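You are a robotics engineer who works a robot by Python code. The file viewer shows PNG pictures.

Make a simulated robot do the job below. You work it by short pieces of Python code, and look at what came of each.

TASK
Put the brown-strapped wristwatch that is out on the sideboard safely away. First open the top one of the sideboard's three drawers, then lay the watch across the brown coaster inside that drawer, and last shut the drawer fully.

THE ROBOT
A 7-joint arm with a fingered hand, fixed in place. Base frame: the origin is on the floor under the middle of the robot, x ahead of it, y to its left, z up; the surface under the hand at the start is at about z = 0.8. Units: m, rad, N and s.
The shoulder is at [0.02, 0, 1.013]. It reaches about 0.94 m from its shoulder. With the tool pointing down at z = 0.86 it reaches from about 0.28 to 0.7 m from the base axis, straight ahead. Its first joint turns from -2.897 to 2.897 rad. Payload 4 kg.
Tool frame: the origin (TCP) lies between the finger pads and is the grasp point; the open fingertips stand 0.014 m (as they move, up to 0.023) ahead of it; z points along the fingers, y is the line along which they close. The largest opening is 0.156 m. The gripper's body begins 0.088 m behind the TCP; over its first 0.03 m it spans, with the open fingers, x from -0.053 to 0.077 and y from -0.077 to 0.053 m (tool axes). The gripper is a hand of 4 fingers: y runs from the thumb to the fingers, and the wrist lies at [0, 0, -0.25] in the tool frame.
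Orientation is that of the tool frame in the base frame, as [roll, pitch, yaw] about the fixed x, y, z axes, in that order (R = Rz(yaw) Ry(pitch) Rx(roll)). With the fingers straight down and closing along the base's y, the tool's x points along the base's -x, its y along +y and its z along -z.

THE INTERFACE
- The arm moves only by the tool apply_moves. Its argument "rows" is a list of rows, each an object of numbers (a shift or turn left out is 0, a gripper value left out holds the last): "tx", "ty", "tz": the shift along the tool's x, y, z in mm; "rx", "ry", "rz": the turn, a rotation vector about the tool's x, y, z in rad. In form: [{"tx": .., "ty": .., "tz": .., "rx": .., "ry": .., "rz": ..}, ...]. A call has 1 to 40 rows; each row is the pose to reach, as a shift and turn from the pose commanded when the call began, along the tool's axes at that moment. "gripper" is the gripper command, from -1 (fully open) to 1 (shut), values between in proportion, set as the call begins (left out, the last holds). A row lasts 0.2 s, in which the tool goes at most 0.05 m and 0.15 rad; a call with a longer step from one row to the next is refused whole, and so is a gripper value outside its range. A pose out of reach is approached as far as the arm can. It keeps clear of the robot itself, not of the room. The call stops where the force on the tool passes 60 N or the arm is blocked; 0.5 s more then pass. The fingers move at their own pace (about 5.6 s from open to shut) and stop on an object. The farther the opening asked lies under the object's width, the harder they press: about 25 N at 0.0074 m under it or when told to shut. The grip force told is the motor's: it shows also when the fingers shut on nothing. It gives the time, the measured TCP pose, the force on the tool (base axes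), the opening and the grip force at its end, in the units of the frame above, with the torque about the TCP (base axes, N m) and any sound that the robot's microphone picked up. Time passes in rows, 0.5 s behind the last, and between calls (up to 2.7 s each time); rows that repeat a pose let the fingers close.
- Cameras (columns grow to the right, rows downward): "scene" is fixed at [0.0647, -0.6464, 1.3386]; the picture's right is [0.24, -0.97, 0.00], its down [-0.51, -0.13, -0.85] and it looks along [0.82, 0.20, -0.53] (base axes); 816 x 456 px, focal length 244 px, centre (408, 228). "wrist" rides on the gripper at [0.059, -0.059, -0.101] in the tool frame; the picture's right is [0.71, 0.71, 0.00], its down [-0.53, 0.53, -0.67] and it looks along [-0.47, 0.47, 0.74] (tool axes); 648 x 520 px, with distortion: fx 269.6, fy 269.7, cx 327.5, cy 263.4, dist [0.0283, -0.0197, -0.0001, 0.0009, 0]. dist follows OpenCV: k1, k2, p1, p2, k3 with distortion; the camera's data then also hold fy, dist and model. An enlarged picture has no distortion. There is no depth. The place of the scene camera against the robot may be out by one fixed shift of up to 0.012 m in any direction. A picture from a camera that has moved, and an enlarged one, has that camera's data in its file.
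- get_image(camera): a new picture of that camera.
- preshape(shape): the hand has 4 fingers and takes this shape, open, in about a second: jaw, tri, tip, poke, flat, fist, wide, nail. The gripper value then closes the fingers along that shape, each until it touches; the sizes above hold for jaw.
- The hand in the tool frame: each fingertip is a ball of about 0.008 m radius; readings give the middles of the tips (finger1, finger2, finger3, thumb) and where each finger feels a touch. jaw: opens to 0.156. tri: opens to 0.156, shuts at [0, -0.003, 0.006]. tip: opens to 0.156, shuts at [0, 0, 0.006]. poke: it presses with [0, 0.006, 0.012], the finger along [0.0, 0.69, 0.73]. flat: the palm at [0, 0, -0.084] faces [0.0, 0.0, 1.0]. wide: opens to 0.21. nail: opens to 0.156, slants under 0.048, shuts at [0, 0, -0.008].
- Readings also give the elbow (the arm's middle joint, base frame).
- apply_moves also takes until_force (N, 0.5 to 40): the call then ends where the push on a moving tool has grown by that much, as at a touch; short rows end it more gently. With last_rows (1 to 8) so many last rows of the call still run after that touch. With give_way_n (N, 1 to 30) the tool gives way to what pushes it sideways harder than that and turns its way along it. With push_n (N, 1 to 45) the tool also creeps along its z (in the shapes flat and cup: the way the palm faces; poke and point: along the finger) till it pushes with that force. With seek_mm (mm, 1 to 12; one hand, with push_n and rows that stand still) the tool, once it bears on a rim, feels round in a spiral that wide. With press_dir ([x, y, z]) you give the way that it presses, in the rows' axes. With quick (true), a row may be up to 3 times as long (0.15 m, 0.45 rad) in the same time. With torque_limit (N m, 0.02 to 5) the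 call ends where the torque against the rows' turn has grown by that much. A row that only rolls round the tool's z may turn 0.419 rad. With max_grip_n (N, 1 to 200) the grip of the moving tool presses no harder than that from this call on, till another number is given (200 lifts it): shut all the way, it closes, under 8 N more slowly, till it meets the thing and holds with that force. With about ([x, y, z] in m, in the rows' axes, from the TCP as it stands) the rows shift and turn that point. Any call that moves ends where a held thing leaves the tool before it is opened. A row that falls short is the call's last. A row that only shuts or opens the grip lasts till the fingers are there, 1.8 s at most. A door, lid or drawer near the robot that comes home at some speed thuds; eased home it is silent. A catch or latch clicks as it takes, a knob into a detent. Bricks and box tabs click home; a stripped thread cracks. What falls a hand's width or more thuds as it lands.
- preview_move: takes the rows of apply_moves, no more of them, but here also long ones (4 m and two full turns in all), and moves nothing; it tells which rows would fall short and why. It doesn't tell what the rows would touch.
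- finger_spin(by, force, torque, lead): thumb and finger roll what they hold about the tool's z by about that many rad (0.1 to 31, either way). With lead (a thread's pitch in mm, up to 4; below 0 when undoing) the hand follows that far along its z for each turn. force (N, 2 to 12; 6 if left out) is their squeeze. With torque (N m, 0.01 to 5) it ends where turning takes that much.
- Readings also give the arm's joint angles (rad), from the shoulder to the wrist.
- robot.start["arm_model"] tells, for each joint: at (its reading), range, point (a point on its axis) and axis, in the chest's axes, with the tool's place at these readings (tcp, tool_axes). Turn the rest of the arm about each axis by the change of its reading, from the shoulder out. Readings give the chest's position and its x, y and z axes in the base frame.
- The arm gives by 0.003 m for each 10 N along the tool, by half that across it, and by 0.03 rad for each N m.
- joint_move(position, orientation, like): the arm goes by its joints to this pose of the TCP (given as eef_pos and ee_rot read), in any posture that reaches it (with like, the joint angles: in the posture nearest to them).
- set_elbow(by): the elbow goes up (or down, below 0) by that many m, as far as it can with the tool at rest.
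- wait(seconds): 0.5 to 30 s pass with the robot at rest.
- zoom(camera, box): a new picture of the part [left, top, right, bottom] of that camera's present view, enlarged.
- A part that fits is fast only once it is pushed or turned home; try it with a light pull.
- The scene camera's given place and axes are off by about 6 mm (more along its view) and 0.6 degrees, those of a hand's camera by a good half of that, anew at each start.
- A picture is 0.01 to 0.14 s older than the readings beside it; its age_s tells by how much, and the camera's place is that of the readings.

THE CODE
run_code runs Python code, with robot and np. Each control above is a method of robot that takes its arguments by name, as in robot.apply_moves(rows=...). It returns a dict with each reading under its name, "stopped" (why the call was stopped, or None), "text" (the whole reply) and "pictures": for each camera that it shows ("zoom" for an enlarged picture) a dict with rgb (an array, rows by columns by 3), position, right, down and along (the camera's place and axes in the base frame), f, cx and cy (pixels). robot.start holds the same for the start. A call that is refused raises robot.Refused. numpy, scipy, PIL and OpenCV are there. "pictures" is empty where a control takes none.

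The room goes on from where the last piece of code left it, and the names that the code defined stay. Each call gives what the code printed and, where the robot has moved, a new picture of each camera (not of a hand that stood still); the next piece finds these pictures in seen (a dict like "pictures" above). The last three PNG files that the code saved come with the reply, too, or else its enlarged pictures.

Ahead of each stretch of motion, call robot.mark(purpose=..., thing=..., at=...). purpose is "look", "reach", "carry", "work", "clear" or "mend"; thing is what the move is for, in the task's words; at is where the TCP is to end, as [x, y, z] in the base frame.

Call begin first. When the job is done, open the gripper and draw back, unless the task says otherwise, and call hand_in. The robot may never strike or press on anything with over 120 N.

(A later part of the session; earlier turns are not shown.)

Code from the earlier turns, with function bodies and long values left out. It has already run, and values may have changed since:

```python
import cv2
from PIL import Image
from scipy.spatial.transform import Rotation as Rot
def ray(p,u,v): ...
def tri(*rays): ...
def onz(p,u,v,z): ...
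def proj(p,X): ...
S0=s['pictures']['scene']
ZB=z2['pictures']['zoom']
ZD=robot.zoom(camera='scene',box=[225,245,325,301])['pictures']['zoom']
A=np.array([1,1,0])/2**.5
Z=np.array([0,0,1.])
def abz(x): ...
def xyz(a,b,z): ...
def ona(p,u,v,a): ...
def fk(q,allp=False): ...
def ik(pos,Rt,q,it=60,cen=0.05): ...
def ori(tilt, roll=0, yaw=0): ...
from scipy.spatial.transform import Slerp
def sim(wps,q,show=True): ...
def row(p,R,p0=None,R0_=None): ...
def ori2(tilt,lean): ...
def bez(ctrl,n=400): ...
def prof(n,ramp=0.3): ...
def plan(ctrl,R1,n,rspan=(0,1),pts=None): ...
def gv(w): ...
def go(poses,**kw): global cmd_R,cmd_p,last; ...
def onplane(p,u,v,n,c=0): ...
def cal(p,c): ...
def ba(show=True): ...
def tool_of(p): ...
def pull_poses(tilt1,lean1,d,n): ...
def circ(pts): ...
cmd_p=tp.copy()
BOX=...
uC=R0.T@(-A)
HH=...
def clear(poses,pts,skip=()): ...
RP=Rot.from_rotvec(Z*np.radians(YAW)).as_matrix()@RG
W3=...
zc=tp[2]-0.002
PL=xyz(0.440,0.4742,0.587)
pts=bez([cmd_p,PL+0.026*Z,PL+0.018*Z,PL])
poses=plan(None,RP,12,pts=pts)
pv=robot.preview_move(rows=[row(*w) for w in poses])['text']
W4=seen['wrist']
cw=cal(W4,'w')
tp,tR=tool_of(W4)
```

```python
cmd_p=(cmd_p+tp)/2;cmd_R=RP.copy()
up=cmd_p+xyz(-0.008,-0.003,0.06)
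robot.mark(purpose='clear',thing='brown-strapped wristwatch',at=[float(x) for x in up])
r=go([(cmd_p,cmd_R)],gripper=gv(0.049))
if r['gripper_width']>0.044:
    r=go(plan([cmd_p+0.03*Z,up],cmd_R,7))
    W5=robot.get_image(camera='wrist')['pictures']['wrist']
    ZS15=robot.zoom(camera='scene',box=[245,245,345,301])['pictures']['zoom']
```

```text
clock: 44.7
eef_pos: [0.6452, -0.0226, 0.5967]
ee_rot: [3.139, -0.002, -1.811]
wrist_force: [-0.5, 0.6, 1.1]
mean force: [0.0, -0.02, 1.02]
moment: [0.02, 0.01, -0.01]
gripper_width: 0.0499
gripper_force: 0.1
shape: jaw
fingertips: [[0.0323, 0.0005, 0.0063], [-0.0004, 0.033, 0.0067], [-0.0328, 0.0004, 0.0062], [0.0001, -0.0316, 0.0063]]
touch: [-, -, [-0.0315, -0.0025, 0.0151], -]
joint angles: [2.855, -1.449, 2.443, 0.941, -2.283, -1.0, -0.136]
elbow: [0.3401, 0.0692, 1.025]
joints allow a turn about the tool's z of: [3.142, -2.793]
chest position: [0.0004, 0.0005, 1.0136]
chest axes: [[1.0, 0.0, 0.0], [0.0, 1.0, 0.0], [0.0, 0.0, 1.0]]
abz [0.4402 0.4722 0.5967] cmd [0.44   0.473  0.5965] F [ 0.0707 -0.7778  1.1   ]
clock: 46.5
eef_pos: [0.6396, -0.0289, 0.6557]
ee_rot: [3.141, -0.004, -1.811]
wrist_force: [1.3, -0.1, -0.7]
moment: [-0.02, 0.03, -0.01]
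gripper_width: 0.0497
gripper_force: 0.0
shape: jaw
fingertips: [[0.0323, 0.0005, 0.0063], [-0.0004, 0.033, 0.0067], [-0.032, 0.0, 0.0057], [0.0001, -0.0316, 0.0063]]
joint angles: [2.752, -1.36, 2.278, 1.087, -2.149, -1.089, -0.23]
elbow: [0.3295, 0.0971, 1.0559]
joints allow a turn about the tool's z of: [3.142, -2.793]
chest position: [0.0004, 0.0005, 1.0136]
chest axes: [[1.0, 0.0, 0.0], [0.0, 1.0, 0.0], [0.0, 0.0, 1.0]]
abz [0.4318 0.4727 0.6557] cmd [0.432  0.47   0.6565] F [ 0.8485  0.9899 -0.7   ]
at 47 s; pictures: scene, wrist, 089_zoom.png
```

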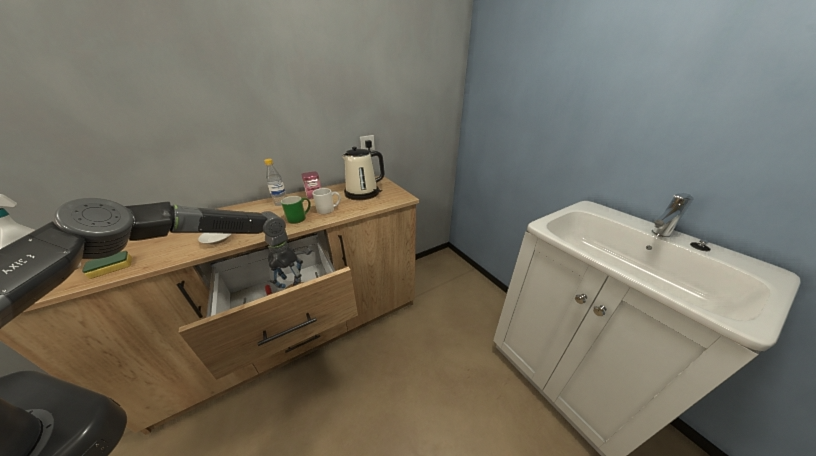

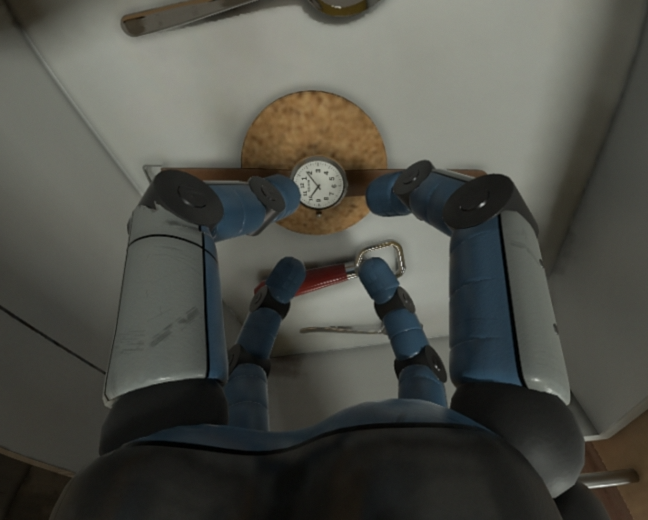

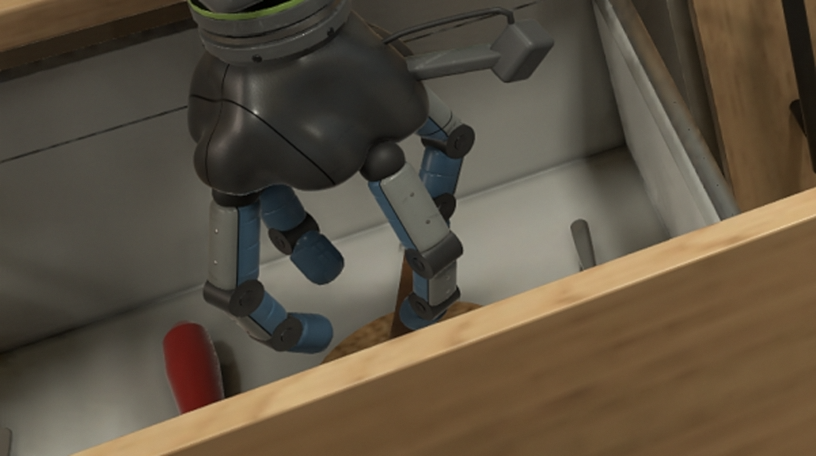

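```python
cw=cal(W5,'w')
print(circ([abz(onz(cw,u,v,0.580)) for u,v in ((241,160),(252,122),(280,98),(314,91),(350,101),(376,125),(386,158),(318,234),(355,222),(280,223))]))
print('dial',abz(onz(cw,318,186,0.588)),'buckle',abz(onz(cw,143,166,0.582)))
ZW11=robot.zoom(camera='wrist',box=[120,30,500,335])['pictures']['zoom']
```

```text
(array([0.4404, 0.4783]), np.float64(0.049387423597980123), np.float64(0.0003836635100918275))
dial [0.439  0.4735 0.588 ] buckle [0.5493 0.5119 0.582 ]
at 47 s; pictures: 091_zoom.png
```

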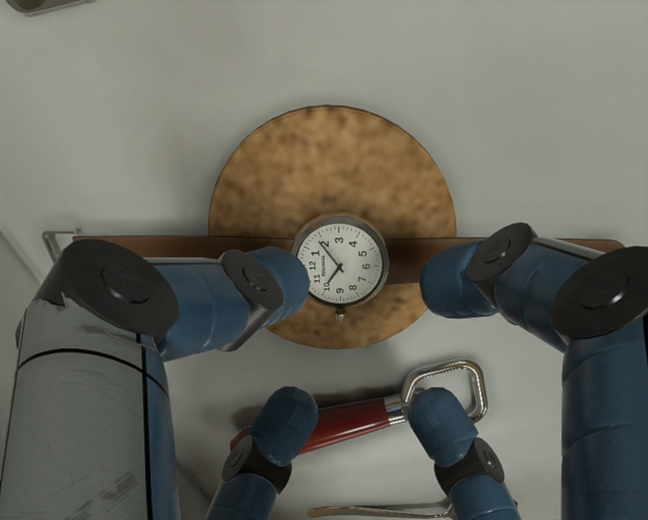

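```python
tp,tR=tool_of(W5);cmd_R=tR.copy();print(abz(tp),abz(cmd_p))
def ori3(tilt,lean):return ori2(tilt,lean)@Rot.from_rotvec([0,0,-np.pi/2]).as_matrix()
print(abz(ori3(0,0)@uC))
FC=[(n,np.array(d)*r_+[0,0,z_],rad) for d in ([1,0,0],[0,1,0],[-1,0,0],[0,-1,0]) for n,r_,z_,rad in (('tip',0.008,0.006,0.008),('dip',0.025,-0.004,0.01),('mid',0.034,-0.018,0.009),('pip',0.044,-0.031,0.011),('prox',0.044,-0.05,0.011),('prox',0.044,-0.07,0.011),('base',0.044,-0.095,0.013))]+HH[-4:]
R1=ori3(52,12);R2=R1
bb,zz=0.40,0.697
for R in (R1,):
    print({n:round(max((R@np.array(t))@A+rad for m,t,rad in FC if m==n),4) for n in ('tip','dip','pip')})
PRE=xyz(0.185,bb,zz+0.002)
poses=plan([xyz(0.41,0.46,0.86),xyz(0.36,0.44,0.92),xyz(0.14,0.40,0.92),xyz(0.125,0.39,0.77),PRE],R1,26,rspan=(0.22,0.95))
for p,R in poses[::2]:print(abz(p))
clear(poses[:12],HH);clear(poses,FC)
END=xyz(0.513,bb,zz)
print(robot.preview_move(rows=[row(*w) for w in poses+[((PRE+END)/2,R1),(END,R2)]])['text'])
sim([poses[13],poses[18],poses[21],poses[-1],(END,R2)],np.array(last['joint angles']))
BOX['bar2']=([0.485,0.343,0.654],[0.499,0.511,0.667])
clear([(END,R2)],FC,skip=('front','left','right','back','bar'));del BOX['bar2']
```

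```text
[0.4327 0.4716 0.6548] [0.432  0.47   0.6565]
[-0.  1.  0.]
{'tip': np.float64(0.017), 'dip': np.float64(0.0207), 'pip': np.float64(0.0114)}
[0.4317 0.4699 0.6592]
[0.4292 0.4688 0.6802]
[0.423  0.4662 0.7185]
[0.4102 0.4616 0.7671]
[0.3866 0.4543 0.8153]
[0.349  0.4442 0.8527]
[0.3001 0.4321 0.8717]
[0.2476 0.4198 0.8698]
[0.1999 0.4086 0.8472]
[0.1675 0.4003 0.8052]
[0.1606 0.397  0.7559]
[0.1718 0.398  0.7188]
[0.1833 0.3997 0.7011]
[((0.031, 5), ('knuckle', 'top')), ((0.036, 0), ('cam', 'right')), ((0.039, 0), ('wrist', 'top'))]
[((0.009, 25), ('dip', 'bar')), ((0.015, 25), ('dip', 'front')), ((0.015, 25), ('tip', 'bar')), ((0.018, 25), ('mid', 'bar')), ((0.019, 25), ('tip', 'front')), ((0.022, 25), ('mid', 'front')), ((0.025, 25), ('pip', 'front')), ((0.027, 25), ('pip', 'bar')), ((0.031, 2), ('base', 'top')), ((0.036, 0), ('cam', 'right')), ((0.036, 3), ('prox', 'top')), ((0.039, 0), ('wrist', 'top')), ((0.039, 25), ('prox', 'front')), ((0.045, 5), ('pip', 'top')), ((0.046, 25), ('prox', 'bar'))]
would fall short: row 23, 24, 25, 26 (row 23: joint 1, 2 at its end (1 is at the shoulder); short by 0.009 m and 0.017 rad; another posture of the arm reaches the last pose)
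fingertips at the last pose, as now bent (base frame): [[0.654, 0.054, 0.679], [0.627, 0.091, 0.672], [0.647, 0.11, 0.709], [0.674, 0.074, 0.714]]
[0.2737 0.4259 0.8734] [ 2.39 -0.91  1.67  2.05 -1.71 -1.27 -1.11] 0.0 elbow [0.27 0.06 1.21] wr [0.18 0.4  1.1 ]
[0.1675 0.4003 0.8052] [ 2.78 -1.    1.85  2.34 -1.33 -1.54 -1.83] 0.0 elbow [0.25 0.16 1.18] wr [0.01 0.35 0.99]
[0.1651 0.3972 0.735 ] [ 2.86 -1.46  1.98  2.29 -0.89 -1.94 -1.92] 0.0007 elbow [0.28 0.2  1.04] wr [-0.02  0.35  0.89]
[0.185 0.4   0.699] [ 2.86 -1.47  2.1   2.23 -0.8  -1.88 -1.95] 0.0126 elbow [0.28 0.2  1.03] wr [-0.    0.35  0.85]
[0.513 0.4   0.697] [ 2.38 -1.35  2.19  1.82 -0.59 -1.14 -1.45] 0.0 elbow [0.34 0.05 1.06] wr [0.32 0.35 0.85]
[((0.006, 0), ('dip', 'bar2')), ((0.01, 0), ('mid', 'bar2')), ((0.011, 0), ('pip', 'bar2')), ((0.019, 0), ('prox', 'top')), ((0.019, 0), ('tip', 'bar2')), ((0.021, 0), ('pip', 'top')), ((0.029, 0), ('prox', 'bar2')), ((0.034, 0), ('base', 'top')), ((0.036, 0), ('mid', 'top')), ((0.049, 0), ('dip', 'top'))]
at 47 s; pictures: scene, wrist
```

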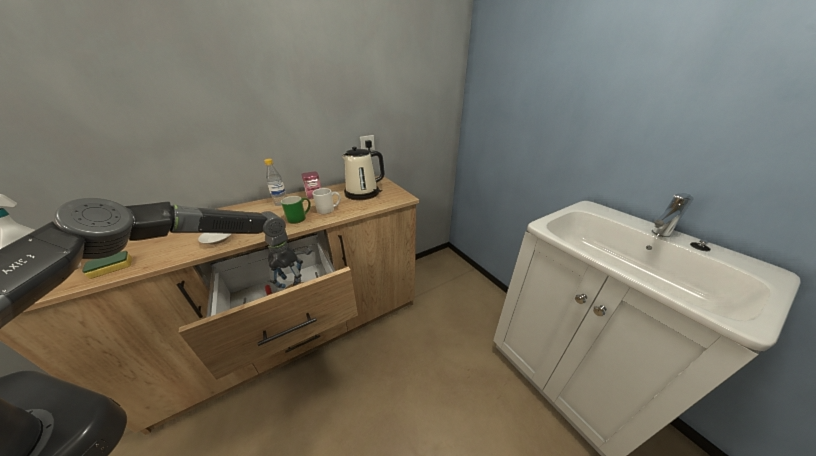

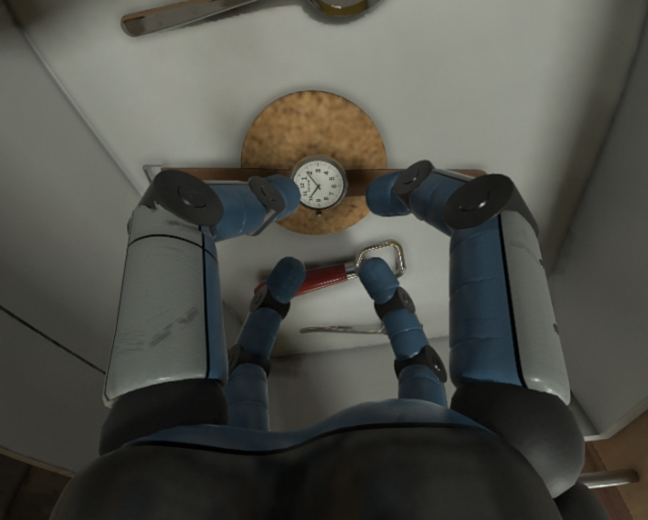

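```python
R1=ori3(44,12);R2=ori3(58,6)
PRE=xyz(0.184,0.40,0.707);END=xyz(0.510,0.40,0.705)
poses=plan([xyz(0.41,0.46,0.86),xyz(0.36,0.44,0.90),xyz(0.15,0.405,0.90),xyz(0.14,0.395,0.77),PRE],R1,24,rspan=(0.22,0.97))
clear(poses,FC)
BOX['bar2']=([0.485,0.343,0.654],[0.499,0.511,0.667])
clear([(END,R2)],FC,skip=('front','left','right','back','bar'));del BOX['bar2']
pv=robot.preview_move(rows=[row(*w) for w in poses+[((PRE+END)/2,ori3(51,9)),(END,R2)]])['text'];print(pv)
if pv.startswith('every row'):
    robot.mark(purpose='reach',thing='front of the top drawer',at=[float(x) for x in PRE])
    r=go(poses,gripper=gv(0.004))
    W6=robot.get_image(camera='wrist')['pictures']['wrist']
    ZS16=robot.zoom(camera='scene',box=[200,245,380,346])['pictures']['zoom']
```

```text
[((0.014, 23), ('dip', 'front')), ((0.019, 23), ('dip', 'bar')), ((0.019, 23), ('mid', 'front')), ((0.02, 23), ('pip', 'front')), ((0.02, 23), ('tip', 'front')), ((0.023, 23), ('tip', 'bar')), ((0.029, 23), ('mid', 'bar')), ((0.031, 1), ('base', 'top')), ((0.033, 23), ('prox', 'front')), ((0.036, 0), ('cam', 'right')), ((0.036, 3), ('prox', 'top')), ((0.037, 23), ('pip', 'bar')), ((0.039, 0), ('wrist', 'top')), ((0.044, 4), ('pip', 'top'))]
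[((0.014, 0), ('dip', 'bar2')), ((0.017, 0), ('mid', 'bar2')), ((0.018, 0), ('pip', 'top')), ((0.019, 0), ('pip', 'bar2')), ((0.02, 0), ('prox', 'top')), ((0.025, 0), ('tip', 'bar2')), ((0.03, 0), ('mid', 'top')), ((0.037, 0), ('prox', 'bar2')), ((0.042, 0), ('dip', 'top')), ((0.049, 0), ('base', 'top'))]
every row is in reach
fingertips at the last pose, as now bent (base frame): [[0.654, 0.055, 0.684], [0.625, 0.09, 0.681], [0.642, 0.106, 0.72], [0.671, 0.072, 0.722]]
clock: 51.7
eef_pos: [0.4143, -0.1527, 0.7097]
ee_rot: [-2.442, 0.393, -1.512]
wrist_force: [-0.5, -0.2, -1.0]
moment: [0.04, 0.02, -0.01]
gripper_width: 0.007
gripper_force: 3.3
shape: jaw
fingertips: [[0.0097, -0.0004, 0.0052], [0.0001, 0.0098, 0.0049], [-0.0085, -0.0007, 0.005], [0.0004, -0.0099, 0.0052]]
joint angles: [2.861, -1.264, 2.1, 2.279, -0.991, -1.62, -1.997]
elbow: [0.3316, 0.0556, 1.0945]
joints allow a turn about the tool's z of: [4.887, -1.047]
chest position: [0.0004, 0.0005, 1.0136]
chest axes: [[1.0, 0.0, 0.0], [0.0, 1.0, 0.0], [0.0, 0.0, 1.0]]
abz [0.185  0.4009 0.7097] cmd [0.184 0.4   0.707] F [-0.495  -0.2121 -1.    ]
at 52 s; pictures: scene, wrist, 097_zoom.png
```

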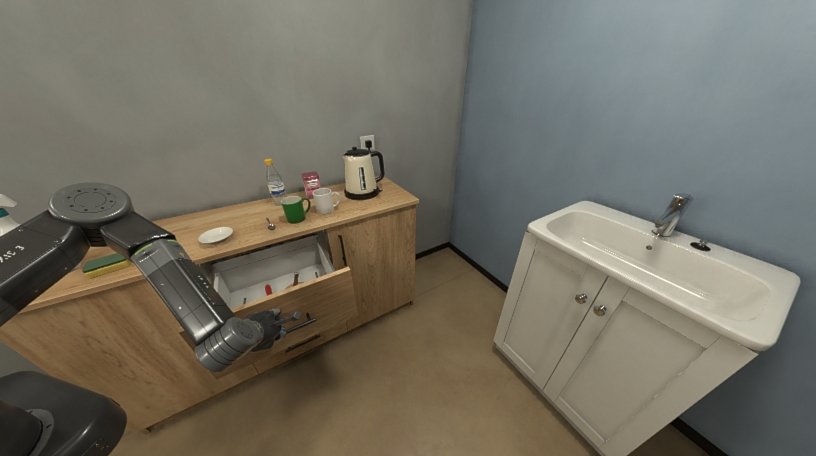

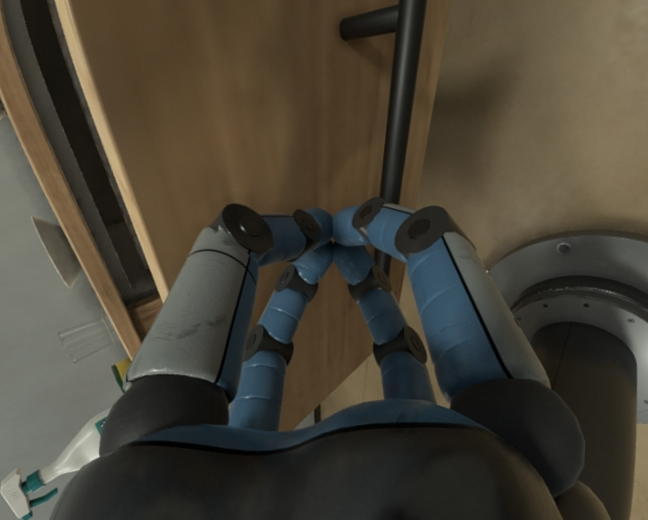

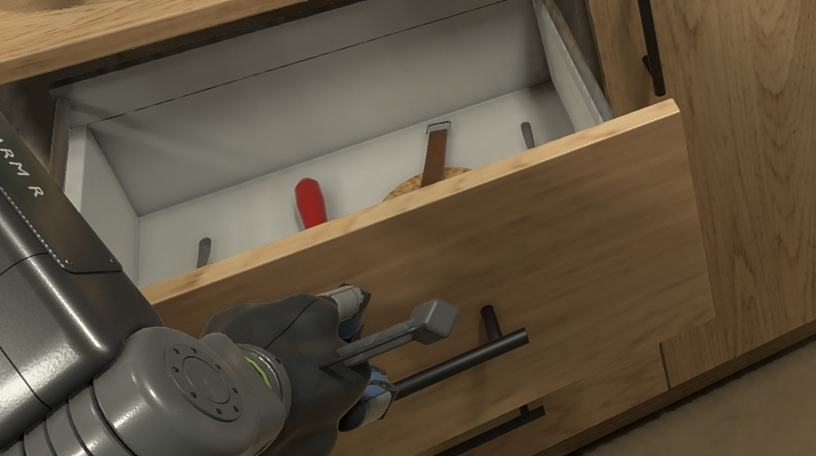

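```python
robot.mark(purpose='work',thing='top drawer (push it shut)',at=[float(x) for x in END])
steps=np.array([4,5,5,5,5,7,10,13]+[16]*14+[13,10,7,5],float);u=np.cumsum(steps)/steps.sum()
MID=xyz(0.485,0.40,0.704);p0=cmd_p.copy()
sl=Slerp([0,1],Rot.from_matrix([cmd_R,R2]))
r=go([(p0+(MID-p0)*t,sl(min(1.0,float(t))).as_matrix()) for t in u])
ZS17=robot.zoom(camera='scene',box=[190,215,370,316])['pictures']['zoom']
```

```text
clock: 57.5
eef_pos: [0.6241, 0.0541, 0.7054]
ee_rot: [-2.266, 0.593, -1.358]
wrist_force: [-6.6, -9.3, 3.3]
moment: [0.01, -0.03, -0.05]
gripper_width: 0.0058
gripper_force: 5.9
shape: jaw
fingertips: [[0.0096, 0.001, 0.0052], [0.0011, 0.0109, 0.0056], [-0.0074, 0.002, 0.0042], [-0.0013, -0.0058, 0.0042]]
touch: [-, -, -, [-0.0033, -0.0051, 0.0092]]
joint angles: [2.59, -1.251, 2.318, 1.854, -0.702, -1.3, -1.616]
elbow: [0.3044, 0.1408, 1.089]
joints allow a turn about the tool's z of: [4.712, -1.571]
chest position: [0.0003, 0.0003, 1.0136]
chest axes: [[1.0, 0.0, 0.0002], [0.0, 1.0, 0.0002], [-0.0002, -0.0002, 1.0]]
abz [0.4796 0.4031 0.7054] cmd [0.485 0.4   0.704] F [-11.243    1.9092   3.3   ]
at 58 s; pictures: scene, wrist, 100_zoom.png
```

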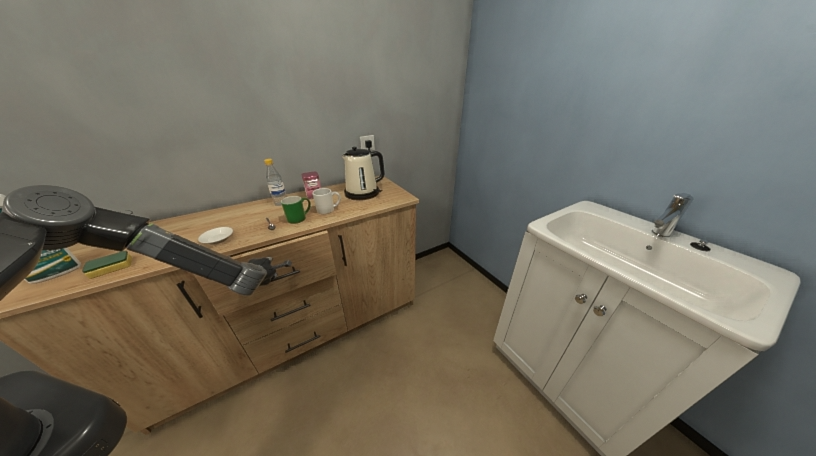

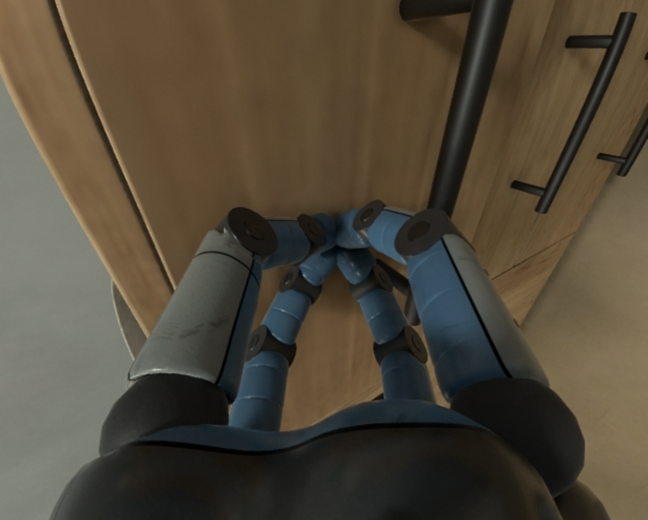

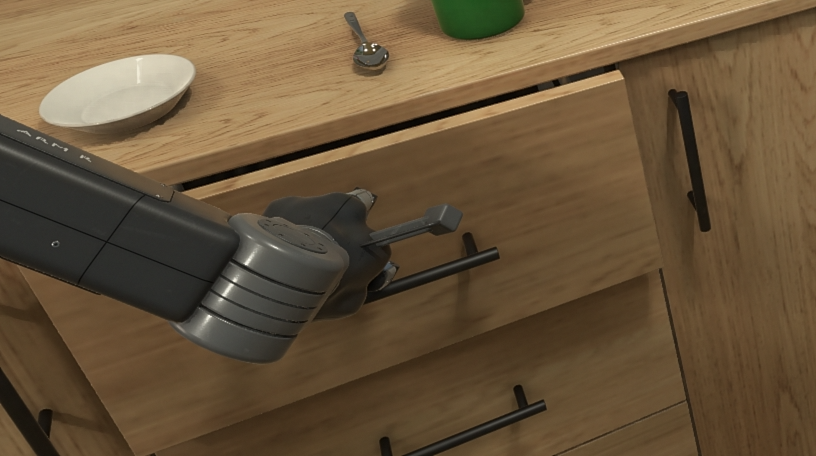

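```python
p0=cmd_p.copy()
ds=np.cumsum([5]*5+[3]*8)/1000
r=go([(p0+d*A,cmd_R) for d in ds],until_force=10)
ZD2=robot.zoom(camera='scene',box=[225,245,325,301])['pictures']['zoom']
Image.fromarray(((ZD2['rgb'].astype(float)+ZD['rgb'])/2).astype(np.uint8)).save('blend.png')
```

```text
clock: 60.6
eef_pos: [0.6495, 0.0807, 0.7051]
ee_rot: [-2.268, 0.59, -1.353]
wrist_force: [-2.3, -1.7, 1.4]
moment: [0.0, 0.0, -0.02]
gripper_width: 0.0053
gripper_force: 7.3
shape: jaw
fingertips: [[0.0096, 0.001, 0.0052], [0.0013, 0.0102, 0.0054], [-0.0074, 0.002, 0.0042], [0.0003, -0.0069, 0.0048]]
joint angles: [2.567, -1.262, 2.33, 1.766, -0.696, -1.222, -1.566]
elbow: [0.3001, 0.151, 1.0889]
joints allow a turn about the tool's z of: [4.712, -1.571]
chest position: [0.0003, 0.0005, 1.0136]
chest axes: [[1.0, 0.0, 0.0001], [0.0, 1.0, 0.0001], [-0.0001, -0.0001, 1.0]]
heard: click
stopped in row 13: the force on the tool changed by as much as was asked; the commanded pose now lies on the row's line, as far along as the tool got
abz [0.5163 0.4022 0.7051] cmd [0.5163 0.4022 0.7051] F [-2.8284 -0.4243  1.4   ]
at 61 s; pictures: scene, wrist, blend.png
```

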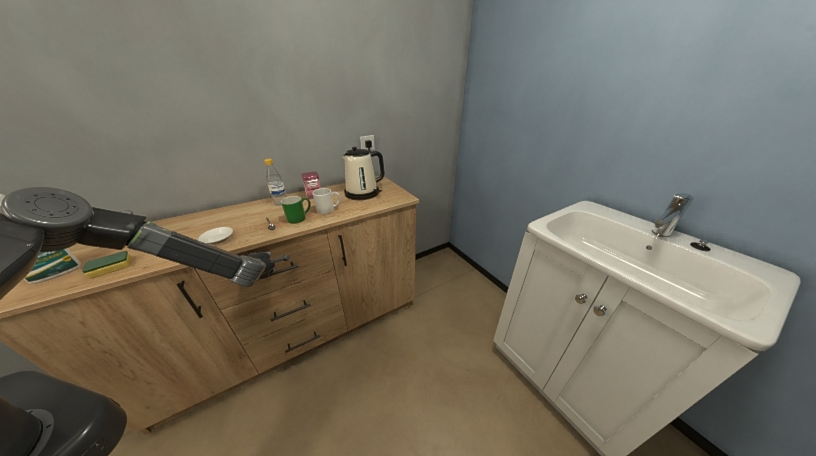

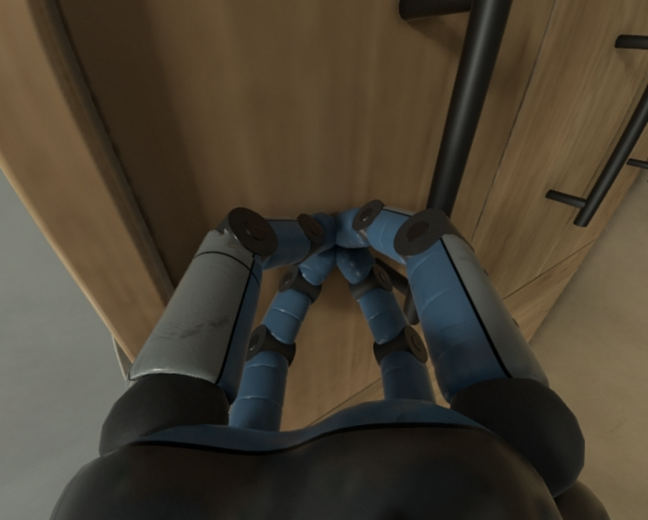

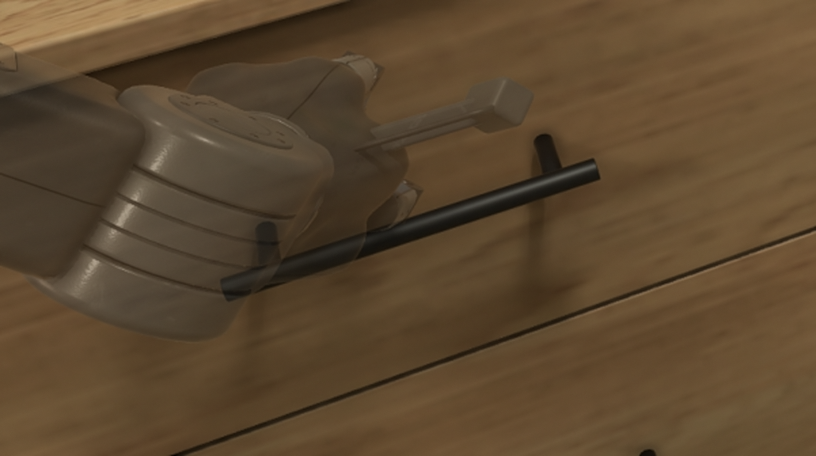

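```python
back=cmd_p-0.19*cmd_R[:,2]+0.04*Z
robot.mark(purpose='clear',thing='top drawer',at=[float(x) for x in back])
r=go(plan([cmd_p-0.12*cmd_R[:,2],back],cmd_R,11),gripper=-1)
ZD3=robot.zoom(camera='scene',box=[225,245,325,301])['pictures']['zoom']
S9=robot.get_image(camera='scene')['pictures']['scene']
ZB9=robot.zoom(camera='scene',box=[170,220,390,380])['pictures']['zoom']
g=lambda p:cv2.cvtColor(p['rgb'],cv2.COLOR_RGB2GRAY)[110:240,470:630].astype(np.float32)
print('handle shift px',cv2.phaseCorrelate(g(ZD),g(ZD3)))
Image.fromarray(((ZB9['rgb'].astype(float)+ZB['rgb'])/2).astype(np.uint8)).save('blend.png')
Image.fromarray(np.clip(np.abs(S9['rgb'].astype(float)-S0['rgb'])*3,0,255).astype(np.uint8)[100:400,0:450]).resize((1125,750)).save('diff.png')
```

```text
clock: 63.2
eef_pos: [0.5244, -0.0167, 0.8446]
ee_rot: [-2.269, 0.596, -1.345]
wrist_force: [0.1, -0.1, 0.4]
moment: [0.02, 0.01, -0.01]
gripper_width: 0.1552
gripper_force: 0.0
shape: jaw
fingertips: [[0.0858, 0.0002, 0.0071], [-0.0001, 0.086, 0.007], [-0.086, -0.0007, 0.0069], [0.0004, -0.0857, 0.0057]]
joint angles: [2.475, -1.009, 1.934, 2.239, -1.002, -1.588, -1.593]
elbow: [0.2614, 0.1464, 1.1766]
joints allow a turn about the tool's z of: [4.712, -1.571]
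chest position: [0.0004, 0.0005, 1.0136]
chest axes: [[1.0, 0.0, 0.0], [0.0, 1.0, 0.0], [0.0, 0.0, 1.0]]
abz [0.359  0.3826 0.8446] cmd [0.3569 0.3817 0.8464] F [0.     0.1414 0.4   ]
handle shift px ((0.02617867964684706, 0.4887647924837779), 0.9574206034342448)
at 63 s; pictures: scene, wrist, blend.png, diff.png
```

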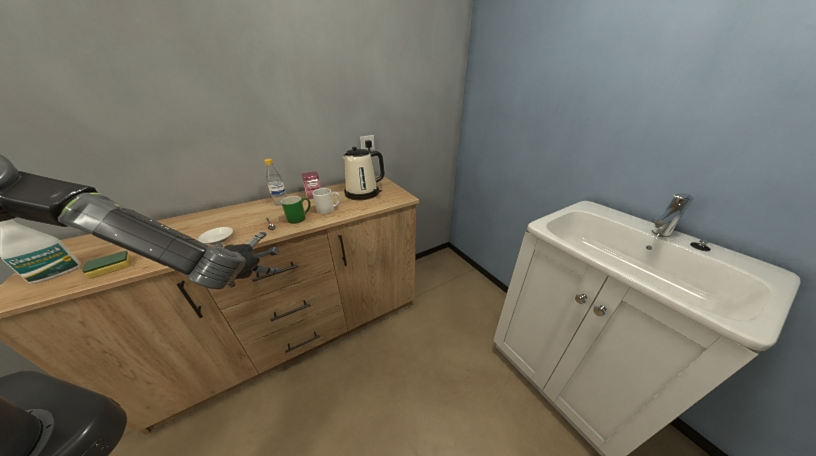

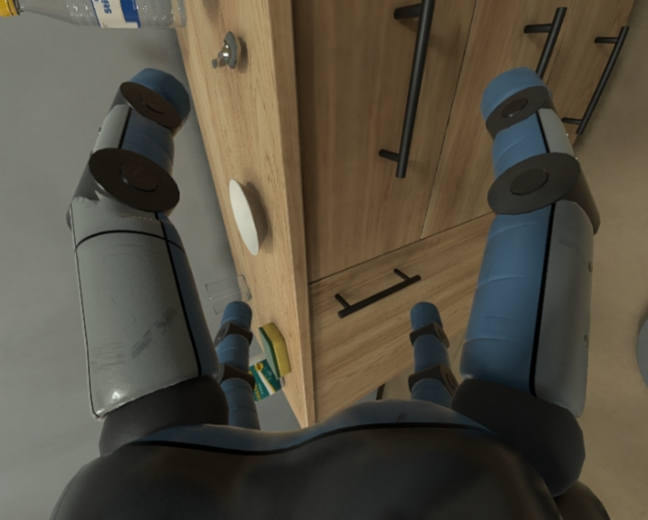

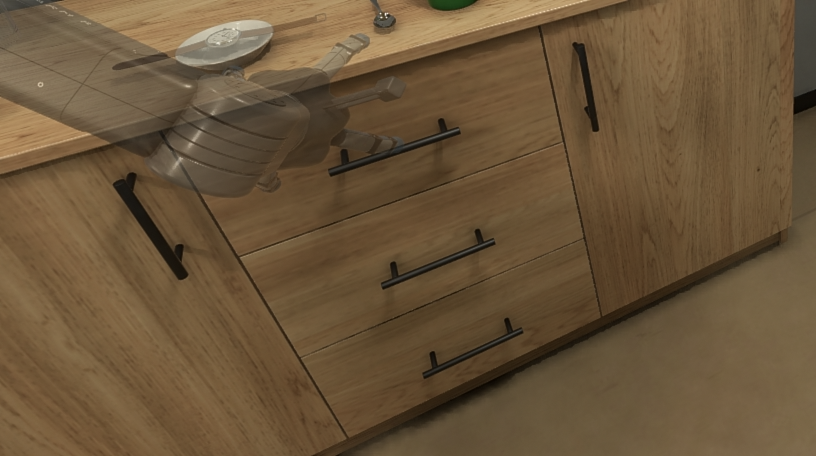

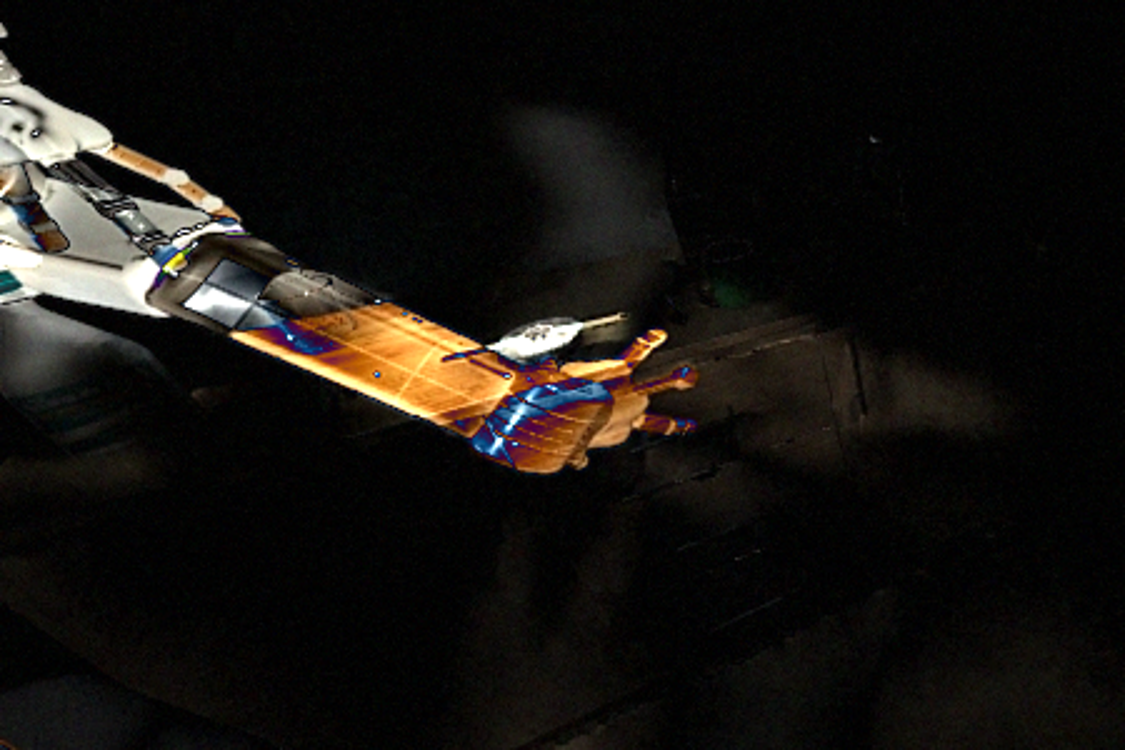

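Request:
hand_in()

```text
Handed in.
```

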